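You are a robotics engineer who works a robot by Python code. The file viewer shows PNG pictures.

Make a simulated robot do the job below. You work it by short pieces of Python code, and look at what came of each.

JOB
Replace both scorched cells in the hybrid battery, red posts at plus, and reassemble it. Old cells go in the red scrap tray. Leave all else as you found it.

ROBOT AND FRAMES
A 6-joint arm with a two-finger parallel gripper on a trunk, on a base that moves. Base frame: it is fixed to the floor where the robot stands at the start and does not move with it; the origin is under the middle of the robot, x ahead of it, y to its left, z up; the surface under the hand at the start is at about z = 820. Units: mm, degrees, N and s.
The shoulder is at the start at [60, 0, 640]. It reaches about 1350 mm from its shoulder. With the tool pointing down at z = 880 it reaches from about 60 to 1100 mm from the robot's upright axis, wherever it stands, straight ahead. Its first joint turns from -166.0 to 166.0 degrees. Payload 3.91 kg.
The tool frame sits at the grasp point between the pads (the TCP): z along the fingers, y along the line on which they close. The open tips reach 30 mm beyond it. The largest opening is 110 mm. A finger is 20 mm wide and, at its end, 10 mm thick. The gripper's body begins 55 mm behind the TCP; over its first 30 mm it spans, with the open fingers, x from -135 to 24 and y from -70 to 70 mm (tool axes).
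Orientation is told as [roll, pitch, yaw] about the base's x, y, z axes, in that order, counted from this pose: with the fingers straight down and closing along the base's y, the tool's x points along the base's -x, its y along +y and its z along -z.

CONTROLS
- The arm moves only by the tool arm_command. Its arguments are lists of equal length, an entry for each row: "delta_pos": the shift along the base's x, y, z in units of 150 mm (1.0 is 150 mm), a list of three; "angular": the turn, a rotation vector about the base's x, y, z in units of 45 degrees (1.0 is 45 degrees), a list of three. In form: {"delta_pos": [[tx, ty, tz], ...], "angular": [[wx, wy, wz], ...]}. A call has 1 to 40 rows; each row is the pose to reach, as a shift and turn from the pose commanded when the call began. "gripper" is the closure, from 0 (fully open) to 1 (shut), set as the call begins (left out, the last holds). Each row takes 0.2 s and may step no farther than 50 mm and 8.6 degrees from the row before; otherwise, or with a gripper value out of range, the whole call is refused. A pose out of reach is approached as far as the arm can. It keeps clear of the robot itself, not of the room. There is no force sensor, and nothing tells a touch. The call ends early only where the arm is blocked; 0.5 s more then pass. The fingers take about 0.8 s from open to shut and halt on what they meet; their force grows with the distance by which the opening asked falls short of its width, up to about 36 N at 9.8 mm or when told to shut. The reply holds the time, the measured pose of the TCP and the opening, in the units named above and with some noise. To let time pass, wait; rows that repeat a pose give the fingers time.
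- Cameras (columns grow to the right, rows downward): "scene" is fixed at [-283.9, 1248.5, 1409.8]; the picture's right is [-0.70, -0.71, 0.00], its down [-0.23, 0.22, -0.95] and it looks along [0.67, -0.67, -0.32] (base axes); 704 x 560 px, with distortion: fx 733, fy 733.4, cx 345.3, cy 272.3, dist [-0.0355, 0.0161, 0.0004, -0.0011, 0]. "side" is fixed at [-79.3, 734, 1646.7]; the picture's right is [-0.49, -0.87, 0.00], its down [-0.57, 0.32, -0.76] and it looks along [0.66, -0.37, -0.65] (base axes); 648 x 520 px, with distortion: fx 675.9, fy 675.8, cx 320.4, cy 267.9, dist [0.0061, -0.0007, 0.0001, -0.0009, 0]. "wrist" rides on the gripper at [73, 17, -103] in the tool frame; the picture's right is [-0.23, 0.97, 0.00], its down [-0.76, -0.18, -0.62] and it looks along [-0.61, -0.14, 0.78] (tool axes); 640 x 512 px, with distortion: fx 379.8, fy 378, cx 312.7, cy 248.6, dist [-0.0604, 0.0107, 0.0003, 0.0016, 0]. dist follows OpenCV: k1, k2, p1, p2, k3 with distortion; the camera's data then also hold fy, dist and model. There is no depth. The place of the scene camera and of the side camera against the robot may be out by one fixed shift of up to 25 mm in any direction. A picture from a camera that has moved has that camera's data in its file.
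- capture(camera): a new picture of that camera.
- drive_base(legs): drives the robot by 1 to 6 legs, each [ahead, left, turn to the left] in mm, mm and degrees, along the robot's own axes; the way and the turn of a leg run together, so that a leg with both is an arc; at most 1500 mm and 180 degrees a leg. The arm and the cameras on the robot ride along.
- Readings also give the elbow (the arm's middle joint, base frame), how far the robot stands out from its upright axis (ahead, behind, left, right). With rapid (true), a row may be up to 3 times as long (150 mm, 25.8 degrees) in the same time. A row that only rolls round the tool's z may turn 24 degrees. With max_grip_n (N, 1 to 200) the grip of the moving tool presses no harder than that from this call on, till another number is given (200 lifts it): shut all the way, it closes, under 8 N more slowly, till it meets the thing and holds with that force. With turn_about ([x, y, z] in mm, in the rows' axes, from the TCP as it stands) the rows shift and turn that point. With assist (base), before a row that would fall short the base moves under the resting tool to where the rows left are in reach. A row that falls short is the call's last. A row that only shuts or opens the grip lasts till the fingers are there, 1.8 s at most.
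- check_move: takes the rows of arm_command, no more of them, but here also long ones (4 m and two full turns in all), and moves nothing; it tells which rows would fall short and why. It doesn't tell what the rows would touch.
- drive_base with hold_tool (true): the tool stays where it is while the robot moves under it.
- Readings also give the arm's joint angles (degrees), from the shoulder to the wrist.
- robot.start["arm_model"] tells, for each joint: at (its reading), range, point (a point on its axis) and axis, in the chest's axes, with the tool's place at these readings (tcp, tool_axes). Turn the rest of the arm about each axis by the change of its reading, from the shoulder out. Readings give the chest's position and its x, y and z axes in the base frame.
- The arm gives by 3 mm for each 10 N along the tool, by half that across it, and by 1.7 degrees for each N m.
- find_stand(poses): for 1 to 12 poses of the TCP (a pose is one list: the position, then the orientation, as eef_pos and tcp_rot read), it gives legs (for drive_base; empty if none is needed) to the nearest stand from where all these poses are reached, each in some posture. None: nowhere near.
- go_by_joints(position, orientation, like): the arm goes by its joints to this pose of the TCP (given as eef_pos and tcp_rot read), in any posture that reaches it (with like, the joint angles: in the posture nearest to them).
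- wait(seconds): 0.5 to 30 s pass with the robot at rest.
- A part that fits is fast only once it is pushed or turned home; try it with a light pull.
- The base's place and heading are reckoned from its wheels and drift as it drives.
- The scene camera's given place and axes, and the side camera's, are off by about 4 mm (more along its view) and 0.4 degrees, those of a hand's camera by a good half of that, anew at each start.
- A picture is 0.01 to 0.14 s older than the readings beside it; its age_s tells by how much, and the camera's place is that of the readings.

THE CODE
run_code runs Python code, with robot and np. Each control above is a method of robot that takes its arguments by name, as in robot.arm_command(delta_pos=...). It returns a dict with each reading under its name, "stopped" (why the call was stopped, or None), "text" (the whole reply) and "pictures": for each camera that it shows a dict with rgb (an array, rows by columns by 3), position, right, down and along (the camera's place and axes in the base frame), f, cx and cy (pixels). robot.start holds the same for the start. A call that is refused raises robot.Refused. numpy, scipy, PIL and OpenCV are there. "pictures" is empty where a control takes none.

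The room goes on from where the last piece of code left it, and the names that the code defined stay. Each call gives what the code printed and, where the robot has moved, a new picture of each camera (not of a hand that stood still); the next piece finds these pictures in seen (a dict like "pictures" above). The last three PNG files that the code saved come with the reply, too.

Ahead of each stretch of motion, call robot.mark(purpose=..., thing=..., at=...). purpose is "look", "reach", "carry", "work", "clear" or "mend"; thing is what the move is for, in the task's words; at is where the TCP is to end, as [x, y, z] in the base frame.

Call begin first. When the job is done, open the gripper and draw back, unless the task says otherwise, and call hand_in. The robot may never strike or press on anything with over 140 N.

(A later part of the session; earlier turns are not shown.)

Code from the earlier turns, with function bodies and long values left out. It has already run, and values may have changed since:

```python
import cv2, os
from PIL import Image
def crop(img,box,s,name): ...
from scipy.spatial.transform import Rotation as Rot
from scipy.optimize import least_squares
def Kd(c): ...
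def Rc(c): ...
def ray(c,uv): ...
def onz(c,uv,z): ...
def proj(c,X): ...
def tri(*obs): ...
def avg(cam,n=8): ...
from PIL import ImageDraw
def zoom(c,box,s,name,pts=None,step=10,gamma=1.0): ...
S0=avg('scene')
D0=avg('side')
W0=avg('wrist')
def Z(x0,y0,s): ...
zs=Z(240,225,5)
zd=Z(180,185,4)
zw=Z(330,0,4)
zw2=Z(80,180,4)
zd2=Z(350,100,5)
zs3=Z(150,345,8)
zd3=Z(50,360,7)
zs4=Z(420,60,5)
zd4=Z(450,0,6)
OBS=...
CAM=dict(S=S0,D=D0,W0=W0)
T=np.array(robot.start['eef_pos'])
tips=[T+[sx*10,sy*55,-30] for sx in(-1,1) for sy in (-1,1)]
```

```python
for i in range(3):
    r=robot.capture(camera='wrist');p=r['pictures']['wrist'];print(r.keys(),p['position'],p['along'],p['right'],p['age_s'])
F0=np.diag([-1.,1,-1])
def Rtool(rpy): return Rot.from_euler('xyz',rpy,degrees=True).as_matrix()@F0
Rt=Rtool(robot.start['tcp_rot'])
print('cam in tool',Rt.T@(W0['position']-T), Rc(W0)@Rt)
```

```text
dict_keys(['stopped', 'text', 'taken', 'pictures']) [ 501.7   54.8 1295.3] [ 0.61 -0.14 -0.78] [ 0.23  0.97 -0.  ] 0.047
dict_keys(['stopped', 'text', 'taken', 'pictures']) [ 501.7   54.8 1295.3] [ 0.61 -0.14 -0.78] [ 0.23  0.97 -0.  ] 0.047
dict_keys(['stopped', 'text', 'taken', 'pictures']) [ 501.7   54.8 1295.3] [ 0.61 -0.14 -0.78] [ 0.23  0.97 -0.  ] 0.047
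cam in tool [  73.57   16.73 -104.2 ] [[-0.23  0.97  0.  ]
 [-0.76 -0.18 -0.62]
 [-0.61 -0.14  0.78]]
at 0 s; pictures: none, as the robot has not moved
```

```python
def corr(c,p):
    # p: rotvec (deg, camera frame), shift (mm, camera frame)
    R=Rc(c); d=dict(c)
    R2=Rot.from_rotvec(np.radians(p[:3])).as_matrix()@R
    d['position']=np.array(c['position'])+R.T@p[3:6]
    d['right'],d['down'],d['along']=R2
    return d
def fproj(c,X):
    R=np.array([c['right'],c['down'],c['along']]);X=np.atleast_2d(X)
    Xc=(X-c['position'])@R.T;x=Xc[:,0]/Xc[:,2];y=Xc[:,1]/Xc[:,2];k1,k2,p1,p2,k3=c['dist'];r2=x*x+y*y
    g=1+k1*r2+k2*r2*r2+k3*r2**3
    return np.c_[c['f']*(x*g+2*p1*x*y+p2*(r2+2*x*x))+c['cx'],c['fy']*(y*g+p1*(r2+2*y*y)+2*p2*x*y)+c['cy']]
zs5=Z(430,100,10);zw5=Z(120,100,3)
OBS['tipRa']=dict(S=zs5(598,498),D=zd4(555,641),W0=zw5(155,285))
OBS['tipRb']=dict(S=zs5(521,489),D=zd4(503,612),W0=zw5(215,396))
OBS['tipLa']=dict(S=zs5(271,566),W0=zw5(1005,103))
PRI={'tipRa':(np.array([574.7,37.8,1192.])+[-10,-55,-30],1.5),'tipRb':(np.array([574.7,37.8,1192.])+[10,-55,-30],1.5),'tipLa':(np.array([574.7,37.8,1192.])+[-10,55,-30],1.5)}
ZGROUPS=[['spot1','spot2','spot3','Abot1','Abot2','Bbot'],['nutR','nutL'],['cFL','cFR','cBL','lLB','lLF','lRB','lRF'],['m1','m2','m3','m4','m5','m6'],['bBL','bFL','bFR'],['tFL','tFR','tBL'],['Ared','Ablk','Bred','Bblk'],['Atop1','Atop2','Btop']]
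SIG={'Abot1':1.2,'Abot2':1.2,'Bbot':1.2,'Btop':1.2,'Atop1':1.2,'Atop2':1.2,'tFL':1.2,'tFR':1.2,'tBL':1.2}
CAL={'S':np.zeros(6),'D':np.zeros(6),'W':np.zeros(6)}
from scipy.sparse import lil_matrix
def BA(verbose=True,jit=(0.05,0.4)):
    names=[k for k in OBS if len(OBS[k])>1 or k in PRI]
    idx={k:i for i,k in enumerate(names)}
    ws=[c for c in CAM if c[0]=='W' and any(c in OBS[k] for k in names)]
    X0=np.array([PRI[k][0] if k in PRI else tri(*[(corr(CAM[c],CAL[c[0]]),uv) for c,uv in OBS[k].items()])[0] for k in names])
    n0=21+6*len(ws)
    x0=np.r_[CAL['S'],CAL['D'],CAL['W'],np.zeros(3),np.zeros(6*len(ws)),X0.ravel()]
    per={c:([idx[k] for k in names if c in OBS[k]],np.array([OBS[k][c] for k in names if c in OBS[k]]),np.array([SIG.get(k,0.45) for k in names if c in OBS[k]])) for c in ['S','D']+ws}
    def cams(x):
        C={'S':corr(CAM['S'],x[0:6]),'D':corr(CAM['D'],x[6:12])}
        for i,w in enumerate(ws): C[w]=corr(CAM[w],x[12:18]+x[21+6*i:27+6*i])
        return C
    def res(x):
        X=x[n0:].reshape(-1,3);C=cams(x);r=[]
        for c,(ii,uv,sg) in per.items(): r.append(((fproj(C[c],X[ii])-uv)/sg[:,None]).ravel())
        t=x[18:21];r.append(t/15)
        for c,p in(('S',x[0:6]),('D',x[6:12])):
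            r.append(p[:3]/0.35); r.append((p[3:]-Rc(CAM[c])@t)/[3,3,6])
        r.append(x[12:15]/0.22);r.append(x[15:18]/[2,2,3])
        for i in range(len(ws)): r.append(x[21+6*i:27+6*i]/([jit[0]]*3+[jit[1]]*3))
        for k,(p,s) in PRI.items():
            if k in idx: r.append((X[idx[k]]-p)/s)
        for g in ZGROUPS:
            z=np.array([X[idx[k],2] for k in g if k in idx]); r.append((z-z.mean())/0.5)
        r.append([(X[idx['spot1'],2]-820)/4])
        return np.concatenate(r)
    s=least_squares(res,x0,loss='soft_l1',f_scale=2)
    x=s.x;CAL['S'],CAL['D'],CAL['W']=x[0:6],x[6:12],x[12:18]
    X=x[n0:].reshape(-1,3);C=cams(x)
    cov=np.linalg.inv(s.jac.T@s.jac);sd=np.sqrt(np.diag(cov))
    out={k:X[idx[k]] for k in names}
    print('cost',s.cost,'CAL',CAL,'sdW',sd[12:18])
    if verbose:
        for k in names:
            if verbose is True or k in verbose: print(k,out[k],sd[n0+3*idx[k]:n0+3*idx[k]+3],{c:np.round(fproj(C[c],out[k])[0]-uv,1).tolist() for c,uv in OBS[k].items()})
    return out,C
PT,CC=BA()
```

```text
cost 13.639557339612288 CAL {'S': array([ 0.36, -0.12,  0.02,  3.21,  2.63, -6.69]), 'D': array([ 0.12, -0.22,  0.04, -4.  ,  4.63, -9.66]), 'W': array([ 0.11, -0.12, -0.07,  0.62, -0.26,  1.36])} sdW [0.18 0.18 0.16 1.01 0.97 1.63]
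plug [625.17 138.19 985.24] [1.3  1.33 1.65] {'S': [0.0, 0.2], 'D': [0.5, 0.2], 'W0': [0.2, 0.2]}
nutR [613.88 199.3  962.92] [1.37 1.6  1.74] {'S': [0.2, 0.1], 'D': [0.1, 0.2], 'W0': [0.1, 0.1]}
nutL [559.42 493.76 962.82] [2.24 3.29 1.8 ] {'S': [-0.0, -0.1], 'D': [-0.0, 0.1]}
cFL [485.39 505.83 947.95] [2.25 3.37 1.78] {'S': [-0.1, -0.2], 'D': [0.1, 0.1]}
cFR [561.86  98.87 947.81] [1.25 1.24 1.74] {'S': [-0.0, 0.1], 'D': [0.2, -0.4], 'W0': [0.1, -0.0]}
cBL [621.42 530.98 947.83] [2.46 3.47 1.79] {'S': [0.1, -0.4], 'D': [-0.1, 0.1]}
lLB [540.67 418.94 948.16] [2.05 2.9  1.78] {'S': [-0.3, 0.3], 'D': [0.2, -0.0]}
lLF [519.74 415.25 947.84] [2.04 2.9  1.78] {'S': [0.5, -0.1], 'D': [-0.4, -0.1]}
lRB [577.2  222.61 948.56] [1.39 1.72 1.78] {'S': [-0.9, 0.3], 'D': [-0.2, 0.1], 'W0': [-0.3, -0.2]}
lRF [556.61 217.55 947.89] [1.71 1.99 1.79] {'S': [-0.0, -0.3], 'D': [-0.0, 0.1]}
m1 [492.47 440.84 870.7 ] [2.23 3.03 2.21] {'S': [-0.0, 0.0], 'D': [0.0, -0.0]}
m2 [501.17 397.58 870.63] [2.15 2.81 2.21] {'S': [0.1, -0.1], 'D': [-0.1, -0.0]}
m3 [508.9  354.4  870.76] [2.07 2.61 2.21] {'S': [-0.1, 0.2], 'D': [0.1, -0.1]}
m4 [516.89 311.44 870.66] [1.99 2.42 2.21] {'S': [0.1, -0.0], 'D': [-0.1, 0.0]}
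m5 [525.   267.63 870.75] [1.94 2.25 2.21] {'S': [-0.2, 0.1], 'D': [0.2, 0.0]}
m6 [532.97 224.54 870.64] [1.88 2.1  2.22] {'S': [-0.0, -0.2], 'D': [0.0, 0.1]}
bBL [636.76 544.46 834.77] [2.7  3.49 2.44] {'S': [-0.1, 0.3], 'D': [0.1, -0.1]}
bFL [468.8  513.18 834.65] [2.38 3.37 2.42] {'S': [0.2, 0.1], 'D': [-0.2, -0.1]}
bFR [550.09  87.94 834.51] [1.5  1.43 2.38] {'S': [-0.1, -0.1], 'D': [0.3, -0.1], 'W0': [0.1, -0.0]}
tFL [857.6  -47.28 859.73] [4.35 2.88 4.01] {'D': [-0.5, 0.0], 'W0': [-0.3, -0.2]}
tFR [ 890.86 -276.79  859.73] [5.06 5.1  4.  ] {'S': [-0.3, -0.1], 'D': [-0.4, 0.2], 'W0': [-0.5, -0.2]}
tBL [1047.41  -20.13  859.69] [7.5  5.63 4.02] {'S': [0.2, -0.9], 'D': [-0.2, 0.3]}
Ared [579.09 744.46 919.52] [3.03 4.63 2.13] {'S': [0.1, 0.0], 'D': [-0.1, -0.1]}
Ablk [568.48 661.2  919.55] [2.77 4.18 2.12] {'S': [0.1, 0.1], 'D': [-0.1, -0.1]}
Abot1 [568.03 764.5  820.15] [3.73 4.95 2.53] {'S': [-0.1, -0.0], 'D': [0.1, 0.0]}
Abot2 [554.06 645.98 820.16] [3.46 4.43 2.53] {'S': [0.0, 0.2], 'D': [0.0, -0.1]}
Atop1 [566.92 763.79 906.18] [3.87 4.88 2.87] {'S': [0.0, 0.1], 'D': [0.0, -0.0]}
Atop2 [551.73 647.14 906.14] [3.62 4.34 2.88] {'S': [-0.2, -0.6], 'D': [0.1, 0.3]}
Bred [ 837.19 -266.86  919.53] [3.77 4.26 2.17] {'S': [0.1, 0.0], 'D': [-0.1, -0.0]}
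Bblk [ 754.83 -273.03  919.55] [3.22 4.17 2.16] {'S': [-0.1, 0.0], 'D': [0.1, 0.0]}
Bbot [ 737.62 -265.22  820.15] [4.03 4.83 2.54] {'S': [0.3, 0.4], 'D': [-0.2, -0.3]}
Btop [ 738.03 -261.68  906.2 ] [4.89 6.14 2.91] {'S': [0.4, 0.9], 'D': [-0.2, -0.5]}
spot1 [ 771.49 -101.15  820.13] [2.41 2.17 2.49] {'D': [0.2, 0.1], 'W0': [0.1, 0.1]}
spot2 [803.81 -75.98 820.09] [2.6  2.12 2.53] {'D': [0.2, -0.1], 'W0': [0.1, 0.0]}
spot3 [770.7  -60.35 820.19] [2.38 2.   2.53] {'D': [-0.2, 0.0], 'W0': [-0.1, -0.0]}
tipRa [ 564.89  -17.68 1162.42] [0.89 0.97 1.  ] {'S': [0.1, -0.0], 'D': [-0.1, 0.0], 'W0': [0.0, -0.0]}
tipRb [ 584.17  -17.72 1162.01] [0.93 0.97 0.99] {'S': [0.1, -0.0], 'D': [-0.3, -0.1], 'W0': [-0.0, -0.0]}
tipLa [ 564.94   93.43 1161.89] [0.91 1.06 1.  ] {'S': [0.0, -0.1], 'W0': [-0.0, -0.0]}
at 0 s; pictures: none, as the robot has not moved
```

```python
def ortho(c,z,xr,yr,res=1.0,name=None,grid=100,org=(0,0),ang=0,gamma=1,marks=None):
    # picture: up = +x(u), left = +y(v)
    xs=np.arange(xr[1],xr[0],-res);ys=np.arange(yr[1],yr[0],-res)
    Xg,Yg=np.meshgrid(xs,ys,indexing='ij')
    ca,sa=np.cos(np.radians(ang)),np.sin(np.radians(ang))
    Pn=np.c_[org[0]+ca*Xg.ravel()-sa*Yg.ravel(),org[1]+sa*Xg.ravel()+ca*Yg.ravel(),np.full(Xg.size,z)]
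    uv=fproj(c,Pn).astype(np.float32).reshape(len(xs),len(ys),2)
    img=cv2.remap(c['rgb'],uv[...,0],uv[...,1],cv2.INTER_CUBIC)
    img=(255*(img/255.)**gamma).astype(np.uint8)
    im=Image.fromarray(img);d=ImageDraw.Draw(im,'RGBA')
    if grid:
        for x in range(int(np.ceil(xr[0]/grid))*grid,int(xr[1])+1,grid):
            Y=(xr[1]-x)/res;d.line([0,Y,im.size[0],Y],fill=(255,255,0,70));d.text((2,Y+1),str(x),fill=(255,255,0))
        for y in range(int(np.ceil(yr[0]/grid))*grid,int(yr[1])+1,grid):
            X=(yr[1]-y)/res;d.line([X,0,X,im.size[1]],fill=(255,255,0,70));d.text((X+2,1),str(y),fill=(255,255,0))
    if marks is not None:
        for m in marks:
            X=(yr[1]-m[1])/res;Y=(xr[1]-m[0])/res
            d.line([X-5,Y,X+5,Y],fill=(0,255,0));d.line([X,Y-5,X,Y+5],fill=(0,255,0))
    if name: im.save(name)
    return im
ortho(CC['D'],820,(300,1250),(-450,950),1.1,'a.png')
ortho(CC['S'],820,(300,1250),(-450,1100),1.2,'b.png')
zoom(D0,(20,300,130,385),10,'c.png')
```

```text
at 0 s; pictures: a.png, b.png, c.png
```

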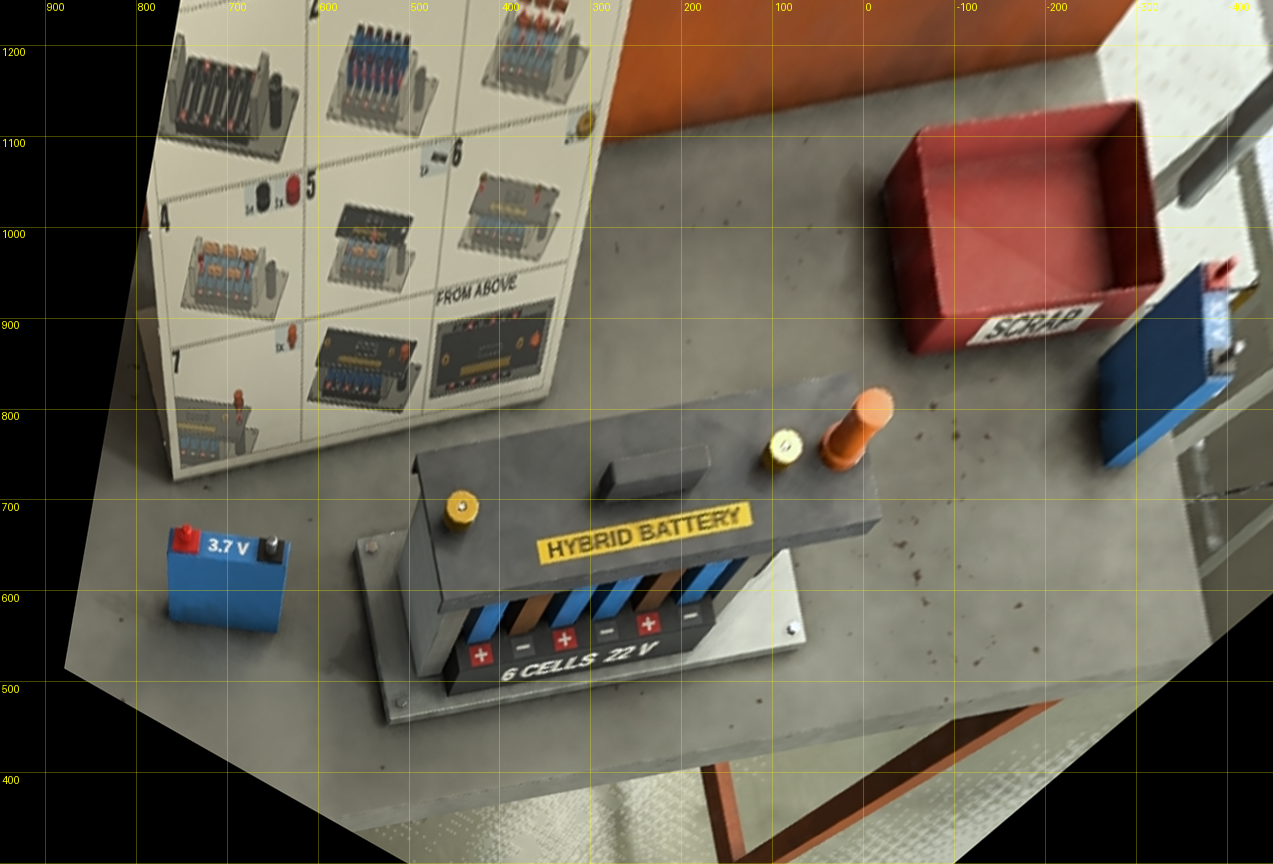

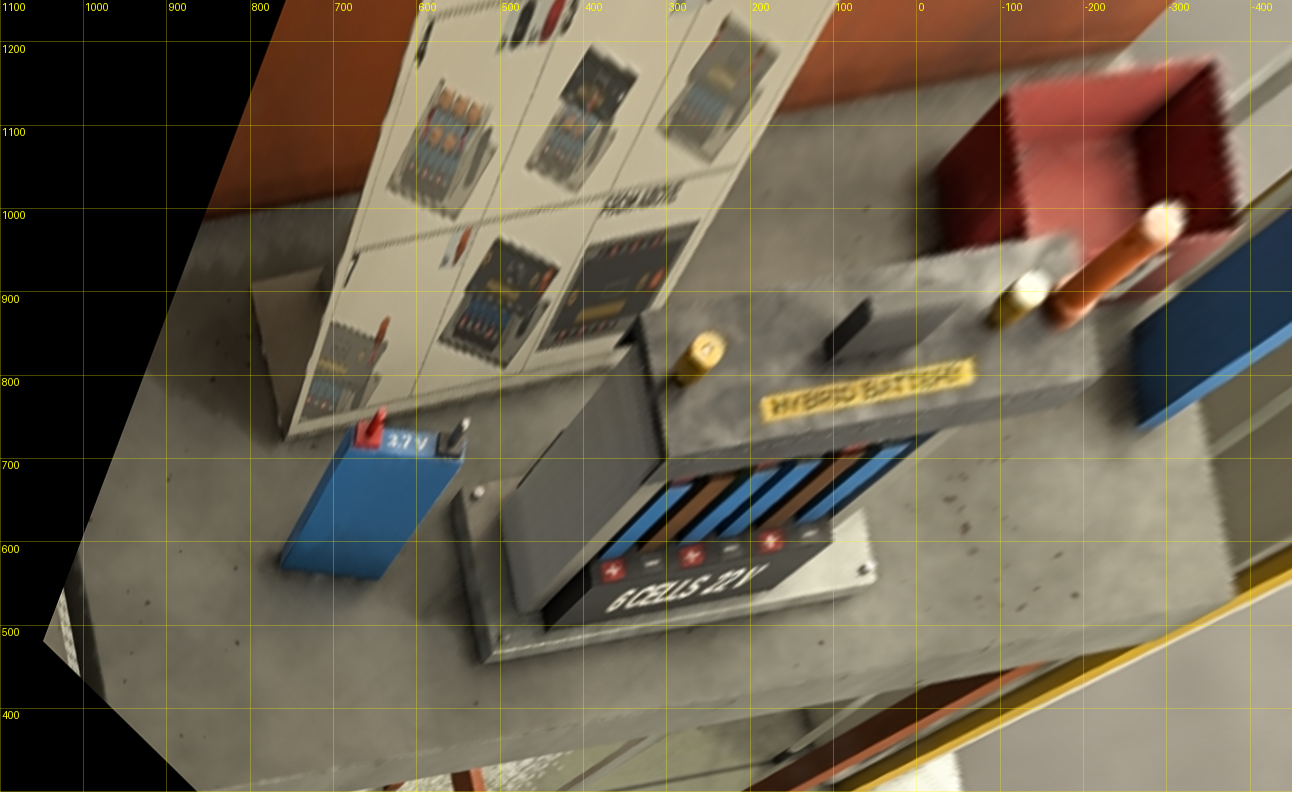

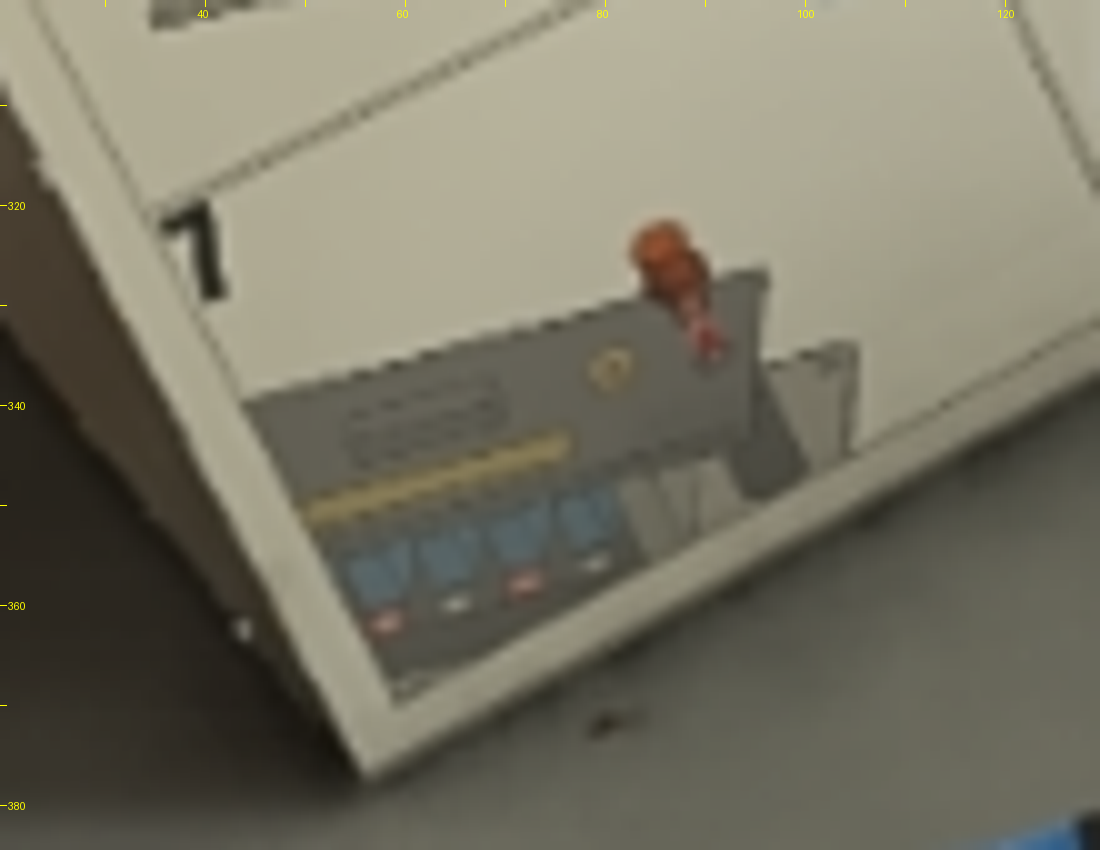

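```python
CMD=np.array([575.0,38.0,1191.7,0.0])   # x,y,z,yaw commanded
LOG=[]
def path(wps,v=42,w=8,blend=30,vend=None,vstart=None,slow=25):
    P=[CMD.copy()]+[np.array(p,float) for p in wps]
    pts=[P[0]]
    for i in range(1,len(P)-1):
        a,b,c=P[i-1],P[i],P[i+1]
        la=max(np.linalg.norm((b-a)[:3]),1e-6);lc=max(np.linalg.norm((c-b)[:3]),1e-6)
        r=blend[i-1] if isinstance(blend,(list,tuple)) else blend
        p0=b+(a-b)*min(r/la,.5);p2=b+(c-b)*min(r/lc,.5)
        pts+=list(np.linspace(pts[-1],p0,120)[1:])
        for t in np.linspace(0,1,60)[1:]: pts.append((1-t)**2*p0+2*t*(1-t)*b+t*t*p2)
    pts+=list(np.linspace(pts[-1],P[-1],200)[1:]);pts=np.array(pts)
    d=np.linalg.norm(np.diff(pts[:,:3],axis=0),axis=1);s=np.r_[0,np.cumsum(d)];sm=(s[1:]+s[:-1])/2
    vv=np.full(len(d),float(v))
    v0=vstart or min(v,15);v1=vend or min(v,12)
    s0=slow if vstart else 0;s1=slow if vend else 0
    vv=np.minimum(vv,np.sqrt(v0**2+2*14*np.maximum(sm-s0,0)));vv=np.minimum(vv,np.sqrt(v1**2+2*12*np.maximum(s[-1]-sm-s1,0)))
    dt=np.maximum(d/vv,np.abs(np.diff(pts[:,3]))/w)+1e-9;t=np.r_[0,np.cumsum(dt)]
    n=max(1,int(np.ceil(t[-1]-1e-4)));tt=np.linspace(0,t[-1],n+1)[1:]
    return np.array([np.interp(tt,t,pts[:,k]) for k in range(4)]).T
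def G(gap): return float(np.clip(1-gap/110,0,1))
def send(rows,gap=None,quiet=False,**kw):
    global CMD,LAST
    rows=np.atleast_2d(np.array(rows,float))
    for i in range(0,len(rows),40):
        rr=rows[i:i+40];d=rr-CMD
        a=dict(delta_pos=(d[:,:3]/150).tolist(),angular=[[0,0,float(x)/45] for x in d[:,3]],**kw)
        if gap is not None: a['gripper']=G(gap)
        r=robot.arm_command(**a);CMD=rr[-1].copy();LAST=r
        e=np.array(r['eef_pos'])-CMD[:3];ey=(r['tcp_rot'][2]-CMD[3]+180)%360-180
        LOG.append((CMD.copy(),r['eef_pos'],r['tcp_rot'],r['finger_gap']))
        if not quiet or r['stopped']: print(f"t={r['clock']} n={len(rr)} cmd={CMD} err={e} rot={r['tcp_rot'][:2]} ey={ey:.1f} gap={r['finger_gap']} j6={r['joint angles'][-1]} stop={r['stopped']}")
        if r['stopped']: print(r['text']); raise RuntimeError('stopped')
    return r
def go(*wps,gap=None,kw={},**k): return send(path(wps,**k),gap,**kw)
def grip(gap,**kw): return send([CMD],gap,**kw)
def chk(*wps,**k):
    rows=path(wps,**k);rows=rows[np.unique(np.linspace(0,len(rows)-1,min(40,len(rows))).astype(int))];d=rows-CMD
    print(robot.check_move(delta_pos=(d[:,:3]/150).tolist(),angular=[[0,0,float(x)/45] for x in d[:,3]])['text'])
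def mark(p,t,at): robot.mark(purpose=p,thing=t,at=[float(a) for a in at[:3]])
YB=10.5
mark('reach','service plug',[625,138,988])
r=go([625,138,1045,YB],gap=56)
print(r['text'])
W1=avg('wrist',4);CAM['W1']=W1
print(W1['position'],r['pictures'].keys())
zoom(corr(W1,CAL['W']),(0,0,640,360),2,'a.png',fproj(corr(W1,CAL['W']),[PT[k] for k in ['plug','nutR','cFR','lRB','lRF','bFR','m6']]))
```

```text
t=2.5 n=6 cmd=[ 625.   138.  1045.    10.5] err=[-0.1 -3.5  2. ] rot=[0.0, 0.0] ey=-0.1 gap=56.4 j6=3.0 stop=None
clock: 2.5
eef_pos: [624.9, 134.5, 1047.0]
tcp_rot: [0.0, 0.0, 10.4]
finger_gap: 56.4
joint angles: [-13.6, -1.8, 0.0, 94.4, 0.0, 87.1, 3.0]
elbow: [86.8, 7.3, 1232.6]
joints allow a turn about the tool's z of: [170.0, -170.0]
robot x, y, heading: [2.5, 3.0, -0.0]
stands out: [762.0, 305.0, 305.0, 305.0]
chest position: [62.2, 0.6, 638.8]
chest axes: [[1.0, 0.0, -0.0028], [0.0, 1.0, -0.0004], [0.0028, 0.0004, 1.0]]
[ 549.   139.8 1151.5] dict_keys([])
at 2 s; pictures: scene, wrist, side, a.png
```

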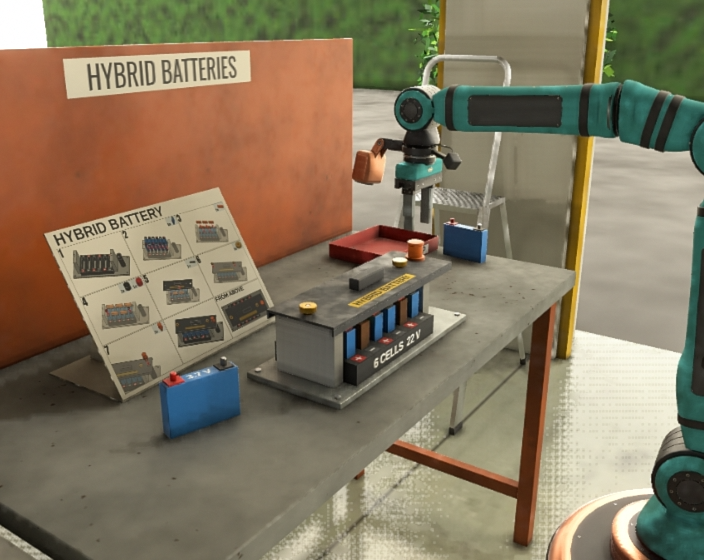

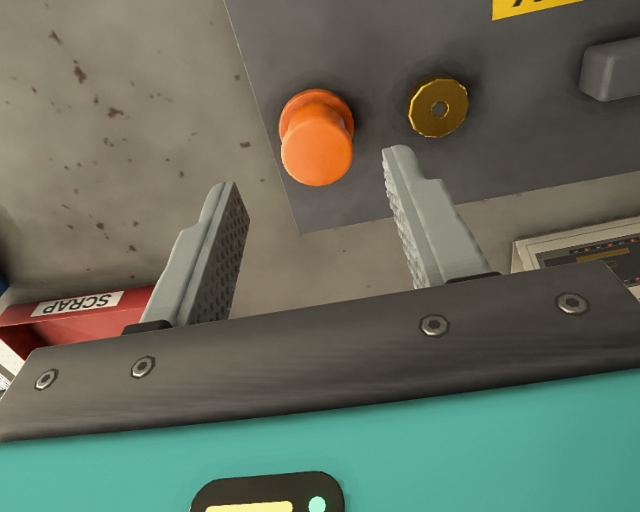

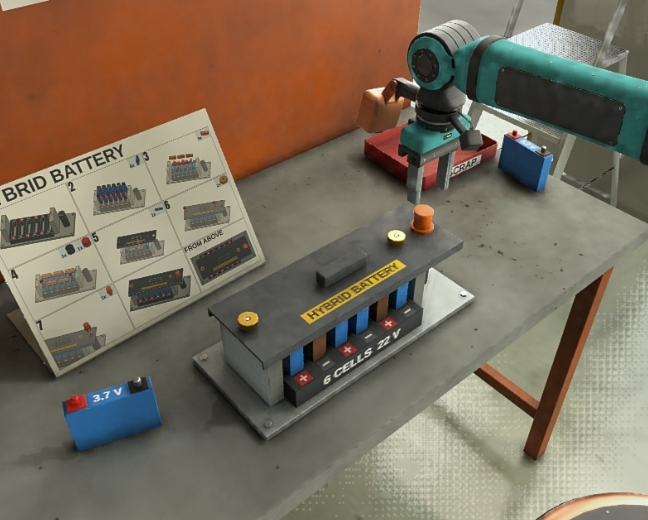

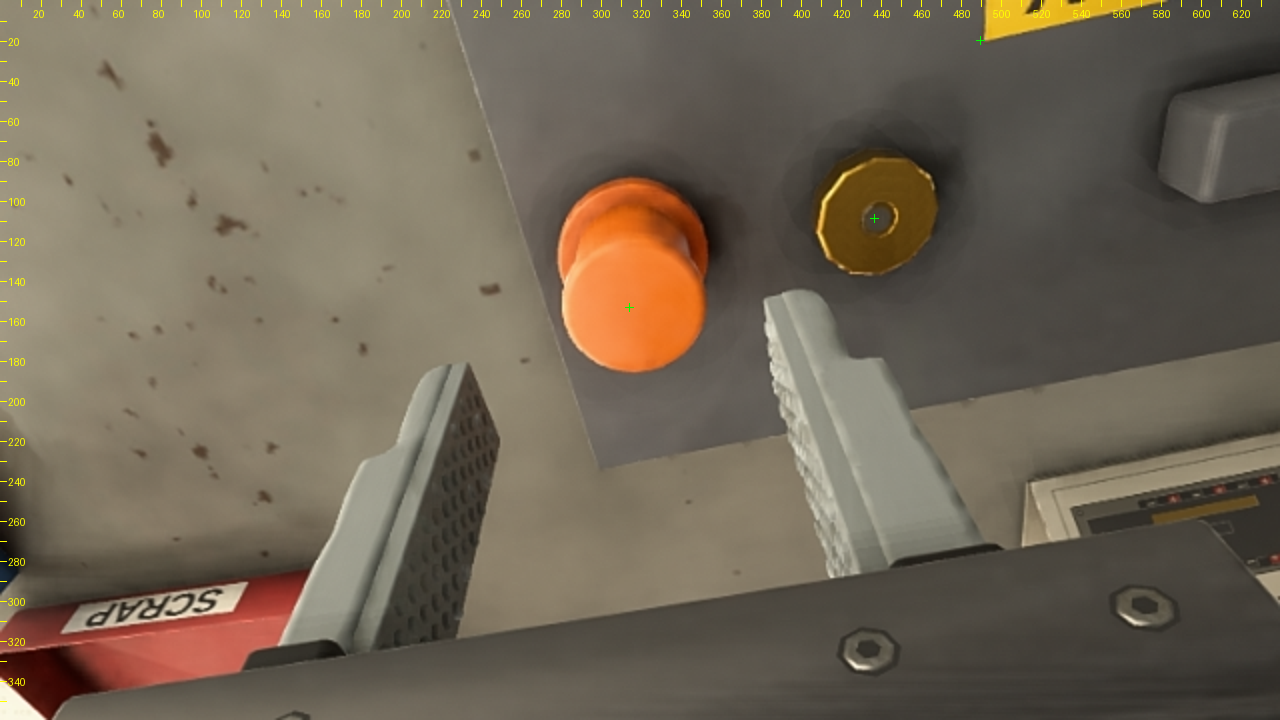

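```python
print(seen['wrist']['position'])
W1b=avg('wrist',4);print(W1b['position'],W1b['along'],W1['along'])
RCT=Rc(W0)@Rtool([0,0,0.05])
def tcp_of(c,off=np.array([73.3,16.9,-103.5])):
    R=Rc(c).T@RCT
    return np.array(c['position'])-R@off, Rot.from_matrix(R@F0).as_euler('xyz',degrees=True)
print(tcp_of(W0),tcp_of(W1),tcp_of(W1b))
print(np.abs(W1b['rgb'].astype(int)-W1['rgb']).mean())
zoom(W1b,(260,60,500,200),5,'a.png')
zoom(W1b,(200,120,440,260),5,'b.png')
```

```text
[ 549.   139.8 1151.5]
[ 549.   139.8 1151.5] [ 0.62 -0.03 -0.78] [ 0.62 -0.03 -0.78]
(array([ 575.01,   37.96, 1191.8 ]), array([0.  , 0.  , 0.05])) (array([ 624.4 ,  137.02, 1048.17]), array([ 0.14, -0.16, 10.64])) (array([ 624.4 ,  137.02, 1048.17]), array([ 0.14, -0.16, 10.64]))
4.342041015625
at 2 s; pictures: a.png, b.png
```

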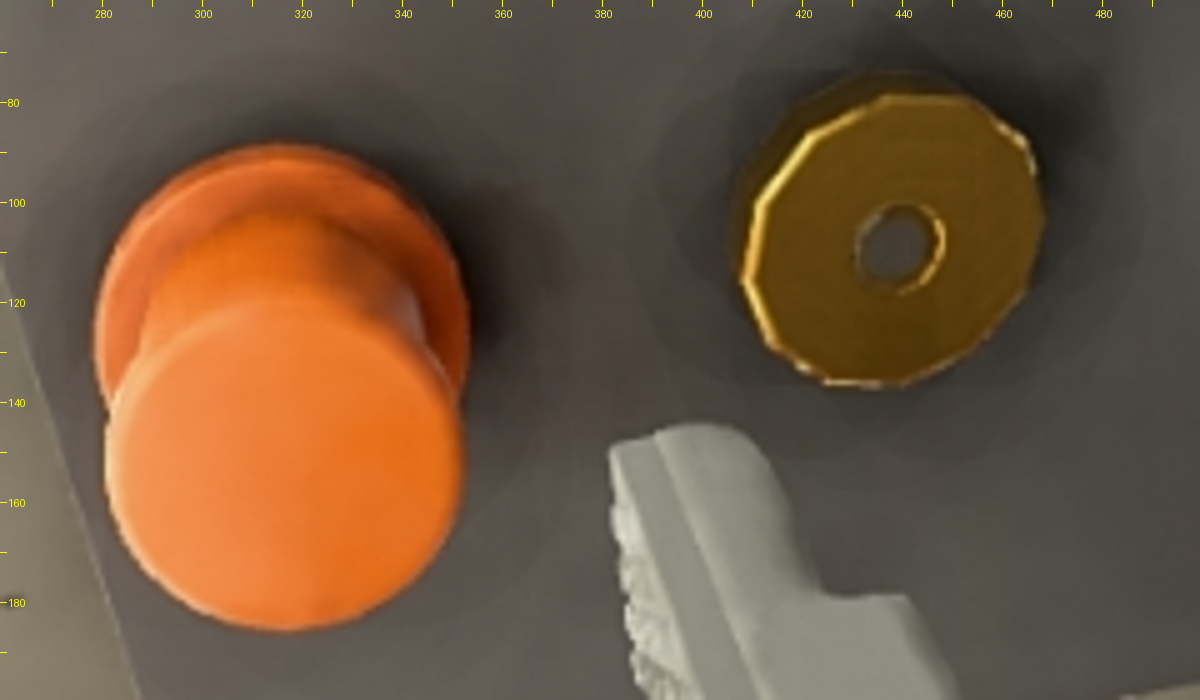

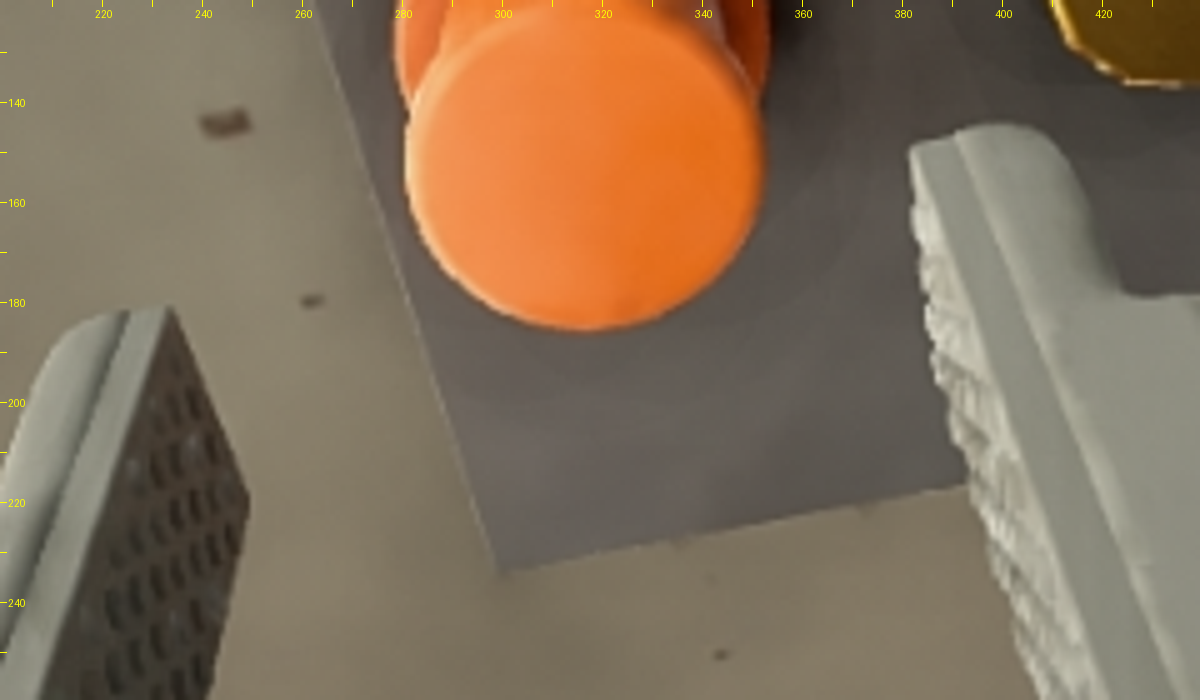

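```python
CAM['W1']=W1b
def spot(c,uv,r=5):
    g=c['rgb'].astype(float).mean(2);u,v=uv
    for it in range(4):
        x0,y0=int(round(u)),int(round(v));a=g[y0-r:y0+r+1,x0-r:x0+r+1]
        bg=np.median(np.r_[a[0],a[-1],a[:,0],a[:,-1]]);w=np.clip(bg-a-0.25*(bg-a.min()),0,None)
        yy,xx=np.mgrid[y0-r:y0+r+1,x0-r:x0+r+1];u,v=(w*xx).sum()/w.sum(),(w*yy).sum()/w.sum()
    return (u,v)
from scipy.ndimage import map_coordinates, gaussian_filter
def samp(img,uv): return np.stack([map_coordinates(img[...,k].astype(float),[uv[:,1],uv[:,0]],order=1,mode='nearest') for k in range(3)],1)
def circ(c,cen,rad,z,span=2.5,angs=None,iters=3,fixr=False):
    cen=np.array(cen[:2],float);A=np.radians(np.arange(0,360,6) if angs is None else np.array(angs))
    for it in range(iters):
        E=[]
        for a in A:
            rr=rad+np.linspace(-span,span,41);d=np.array([np.cos(a),np.sin(a)])
            s=samp(c['rgb'],fproj(c,np.c_[cen+rr[:,None]*d,np.full(41,z)]))
            g=np.linalg.norm(np.gradient(gaussian_filter(s,(1.5,0)),axis=0),axis=1);i=g.argmax();E.append(cen+rr[i]*d)
        E=np.array(E)
        s=least_squares(lambda p:np.linalg.norm(E-p[:2],axis=1)-(rad if fixr else p[2]),[*cen,rad],loss='cauchy',f_scale=.25)
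        cen=s.x[:2];rad=rad if fixr else s.x[2];span=max(span*.7,1.2)
    return np.r_[cen,z],rad,float(np.median(np.abs(s.fun)))
def WC(c): return corr(c,CAL['W'])
for w,p0 in(('W0',(446.2,108.5)),('W1',(316.6,152.5))):
    c=WC(CAM[w]);X,rad,e=circ(c,onz(c,p0,984),16,984);print(w,'plug',X,rad,e);OBS['plug'][w]=tuple(fproj(c,X)[0])
for w,p0 in(('W0',(512.5,71.2)),('W1',(439,108.5))):
    c=WC(CAM[w]);X,rad,e=circ(c,onz(c,p0,963),14.5,963,1.5);print(w,'nut',X,rad,e,fproj(c,X))
OBS['nutR']['W1']=(438.8,108.8)
OBS['cBR']=dict(W0=zw(378,684),W1=(299,234));ZGROUPS[2].append('cBR')
for k,a,b in[('spot1',(250.25,205.25),(99.5,225)),('spot2',(273,219.7),(131,247.5)),('spot3',(277,199.5),(134.5,223)),('spot4',(357.5,125.5),(244,144.2)),('spot5',(402.8,173.5),(343.3,250.3)),('spot6',(370.7,150.5),(261.6,179.6)),('spot7',(311.5,155.5),(180.5,173.7)),('spot8',(266,117.5),(113.5,111.5)),('spot9',(271.5,243.5),(131,275.5)),('spot10',(228,209.3),(68.5,226)),('spot11',(351.5,78),(236,77))]:
    OBS.setdefault(k,{}).update(W0=spot(W0,a,7 if k in('spot8','spot4') else 5),W1=spot(W1b,b,9 if k in('spot8','spot4') else 5))
    if k not in ZGROUPS[0]: ZGROUPS[0].append(k)
OBS['lRB']['W1']=(491.8,19.8)
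PT,CC=BA(verbose=['plug','nutR','nutL','cBR','lRB','m2','m5']+['spot%d'%i for i in range(1,12)])
# finger tip corners in tool frame
def tool_cam():
    c=dict(W0);c['position']=np.array([73.3,16.9,-103.5]);c['right'],c['down'],c['along']=RCT;return corr(c,CAL['W'])
TC=tool_cam()
for uv in [(171,194.5),(191,231.5),(454.7,133.7),(455,179.5),(233.3,181),(249,218.5),(381.3,148.7)]: print(uv,onz(TC,uv,30))
```

```text
W0 plug [625.8  138.26 984.  ] 16.901943013287667 0.1530296397091977
W1 plug [626.1  139.24 984.  ] 16.846752909936562 0.1354549647041594
W0 nut [614.  198.8 963. ] 14.527303234992152 0.24045953594124736 [[512.29  71.72]]
W1 nut [613.98 200.08 963.  ] 14.575472229610243 0.17282784300500786 [[438.34 108.74]]
cost 273.5912529427889 CAL {'S': array([ 0.4 , -0.08,  0.01,  3.86,  2.1 , -9.76]), 'D': array([  0.17,  -0.14,   0.04,  -3.06,   4.22, -11.78]), 'W': array([ 0.03, -0.14, -0.1 ,  0.36, -0.19,  1.06])} sdW [0.15 0.14 0.15 0.9  0.89 1.32]
plug [625.25 138.74 984.97] [1.13 1.   1.44] {'S': [-0.1, 0.2], 'D': [0.4, 0.1], 'W0': [0.2, 0.0], 'W1': [-0.1, 0.1]}
nutR [613.62 199.95 962.81] [1.16 1.18 1.5 ] {'S': [0.2, 0.1], 'D': [0.1, 0.2], 'W0': [0.0, 0.1], 'W1': [0.0, 0.0]}
nutL [559.13 494.63 962.72] [2.04 2.37 1.56] {'S': [-0.0, -0.1], 'D': [-0.0, 0.0]}
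lRB [576.71 223.31 948.52] [1.15 1.26 1.49] {'S': [-0.8, 0.3], 'D': [-0.1, 0.1], 'W0': [-0.4, -0.4], 'W1': [0.0, 0.1]}
m2 [500.71 398.39 870.39] [1.88 2.1  1.83] {'S': [0.1, -0.1], 'D': [-0.1, -0.0]}
m5 [524.57 268.34 870.51] [1.72 1.8  1.84] {'S': [-0.2, 0.1], 'D': [0.2, 0.0]}
spot1 [771.43 -99.93 819.64] [1.85 1.6  1.81] {'D': [0.1, 0.1], 'W0': [0.2, 0.1], 'W1': [-0.1, 0.0]}
spot2 [803.82 -74.96 819.6 ] [1.97 1.57 1.84] {'D': [0.1, -0.1], 'W0': [0.2, 0.0], 'W1': [-0.1, -0.0]}
spot3 [770.59 -59.64 819.64] [1.82 1.49 1.84] {'D': [-0.1, 0.1], 'W0': [0.2, 0.0], 'W1': [-0.2, -0.0]}
cBR [698.55 125.   948.03] [1.39 1.08 1.49] {'W0': [-0.2, 0.1], 'W1': [0.1, -0.0]}
spot4 [688.19  72.37 819.64] [1.48 1.2  1.85] {'W0': [0.1, -0.0], 'W1': [-0.1, 0.0]}
spot5 [816.08 163.07 819.67] [2.78 1.58 1.86] {'W0': [30.1, 22.4], 'W1': [-0.8, -1.6]}
spot6 [725.37  83.58 819.69] [1.6  1.24 1.85] {'W0': [-0.1, 0.1], 'W1': [0.1, -0.1]}
spot7 [714.96   5.49 819.64] [1.58 1.29 1.85] {'W0': [0.1, -0.0], 'W1': [-0.1, 0.0]}
spot8 [651.24 -39.7  819.64] [1.44 1.32 1.84] {'W0': [0.1, 0.0], 'W1': [-0.1, -0.0]}
spot9 [859.71 -93.2  819.75] [2.59 1.97 1.86] {'W0': [-4.7, -2.0], 'W1': [0.8, 1.0]}
spot10 [ 770.85 -134.18  819.61] [1.9  1.72 1.85] {'W0': [0.2, 0.0], 'W1': [-0.1, -0.0]}
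spot11 [628.73  74.88 819.77] [1.34 1.16 1.85] {'W0': [-0.4, 0.1], 'W1': [0.3, -0.1]}
(171, 194.5) [ 10.22 -56.3   30.  ]
(191, 231.5) [ -8.91 -56.1   30.  ]
(454.7, 133.7) [10.29 55.5  30.  ]
(455, 179.5) [-8.94 55.49 30.  ]
(233.3, 181) [ 10.08 -29.44  30.  ]
(249, 218.5) [ -8.27 -29.24  30.  ]
(381.3, 148.7) [10.33 28.7  30.  ]
at 2 s; pictures: none, as the robot has not moved
```

```python
for k in('spot5','spot9'): OBS.pop(k);ZGROUPS[0].remove(k)
PT,CC=BA(verbose=['plug','nutR','nutL'])
PLUG=PT['plug'].copy()
mark('reach','service plug',[PLUG[0],PLUG[1],989])
go([PLUG[0],PLUG[1]+.3,989,YB])
Wp0=avg('wrist',2);print(tcp_of(Wp0))
grip(0)
Wp1=avg('wrist',2);print(tcp_of(Wp1))
mark('work','service plug',[PLUG[0],PLUG[1],999])
go([PLUG[0],PLUG[1]+.3,999,YB],v=4)
Wp2=avg('wrist',2);print(tcp_of(Wp2))
Image.fromarray(np.hstack([w['rgb'][60:320,170:470] for w in(Wp0,Wp1,Wp2)])).resize((1350,390),Image.BICUBIC).save('a.png')
Sx=avg('scene',3);zoom(Sx,(385,205,445,280),10,'b.png')
```

```text
cost 15.305063397271262 CAL {'S': array([  0.38,  -0.06,   0.01,   3.92,   2.7 , -11.16]), 'D': array([  0.13,  -0.14,   0.04,  -3.29,   5.05, -12.68]), 'W': array([ 0.09, -0.13, -0.09,  0.39, -0.3 ,  0.85])} sdW [0.15 0.14 0.15 0.91 0.9  1.32]
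plug [625.43 138.75 984.79] [1.13 1.01 1.44] {'S': [-0.1, 0.2], 'D': [0.4, 0.1], 'W0': [0.2, 0.1], 'W1': [-0.1, 0.1]}
nutR [613.8  200.07 962.6 ] [1.16 1.19 1.5 ] {'S': [0.2, 0.1], 'D': [0.0, 0.2], 'W0': [0.1, 0.2], 'W1': [-0.0, -0.0]}
nutL [559.11 495.06 962.5 ] [2.04 2.37 1.56] {'S': [-0.0, -0.1], 'D': [-0.0, 0.0]}
t=3.6 n=3 cmd=[625.43 139.05 989.    10.5 ] err=[-0.03 -2.25  1.4 ] rot=[0.0, 0.0] ey=-0.1 gap=56.4 j6=3.2 stop=None
(array([627.42, 137.66, 990.94]), array([ 0.14, -0.07, 10.46]))
t=4.6 n=1 cmd=[625.43 139.05 989.    10.5 ] err=[ 0.07 -2.15  1.9 ] rot=[0.0, 0.1] ey=-0.1 gap=32.4 j6=3.2 stop=None
(array([624.55, 140.01, 990.69]), array([ 0.19, -0.03, 10.59]))
t=5.8 n=3 cmd=[625.43 139.05 999.    10.5 ] err=[-0.93 -1.25 -3.2 ] rot=[-0.1, -0.1] ey=-0.1 gap=32.4 j6=3.3 stop=None
(array([625.71, 138.98, 994.95]), array([ 0.07, -0.21, 10.61]))
at 6 s; pictures: scene, wrist, side, a.png, b.png
```

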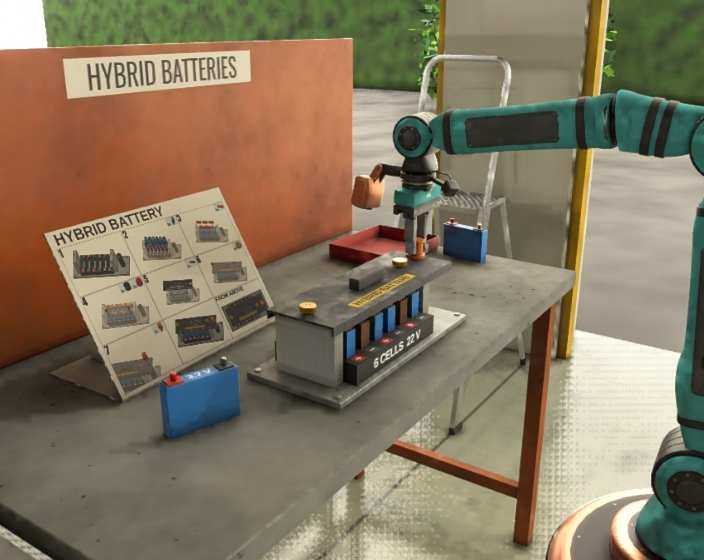

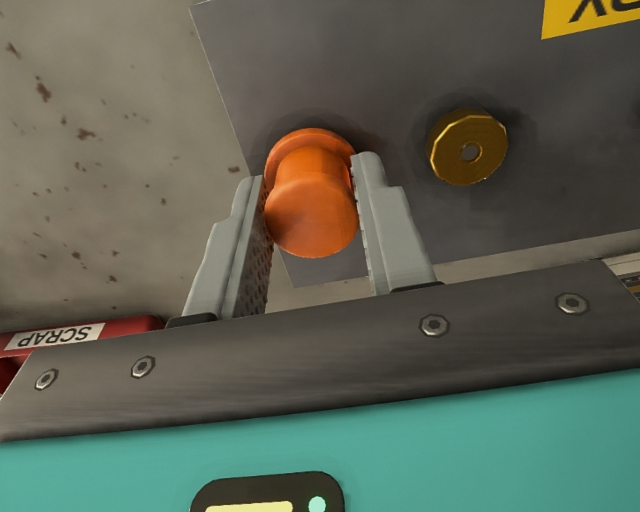

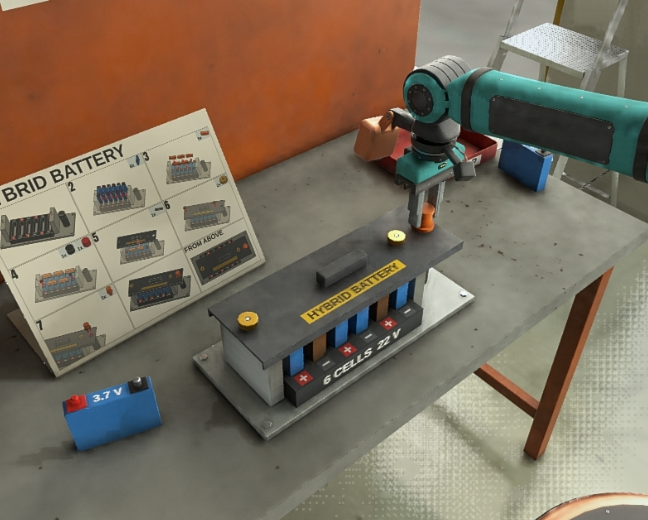

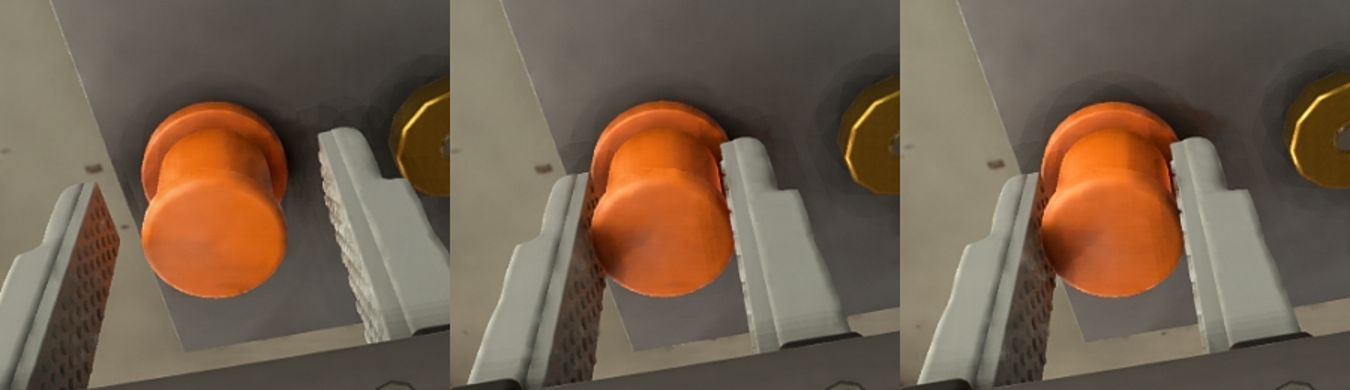

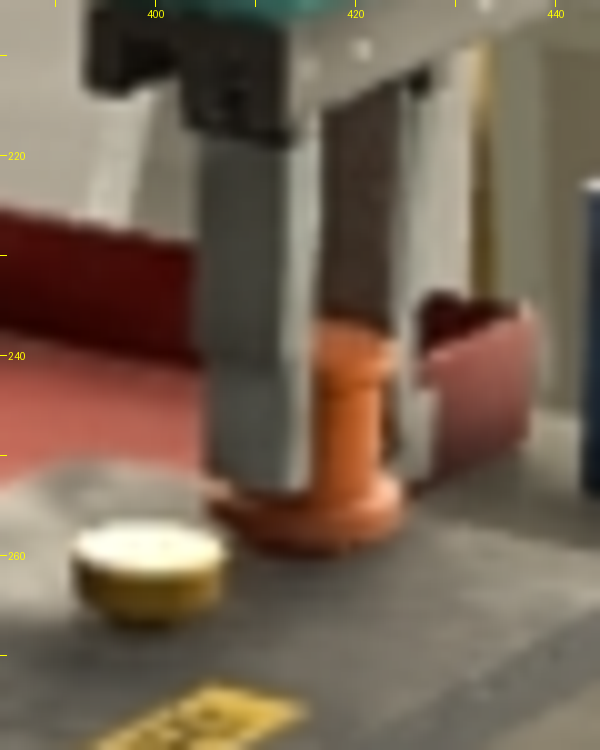

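```python
mark('work','service plug',[PLUG[0],PLUG[1],1060])
go([PLUG[0],PLUG[1]+.3,1060,YB],vstart=6,slow=20)
W2=avg('wrist',4);print(tcp_of(W2))
Sx=avg('scene',6);Dx=avg('side',6)
def SC(c): return corr(c,CAL['S'])
def DC(c): return corr(c,CAL['D'])
pp=[[PLUG[0],PLUG[1],z] for z in range(980,1061,10)]
zoom(Sx,(385,185,455,275),10,'b.png',fproj(SC(Sx),pp))
zoom(Dx,(390,160,460,245),10,'c.png',fproj(DC(Dx),pp))
```

```text
t=7.7 n=6 cmd=[ 625.43  139.05 1060.     10.5 ] err=[-2.73 -1.75  1.7 ] rot=[0.0, 0.1] ey=-0.1 gap=32.4 j6=3.3 stop=None
(array([ 624.81,  138.08, 1061.64]), array([ 0.08, -0.05, 10.57]))
at 8 s; pictures: scene, wrist, side, b.png, c.png
```

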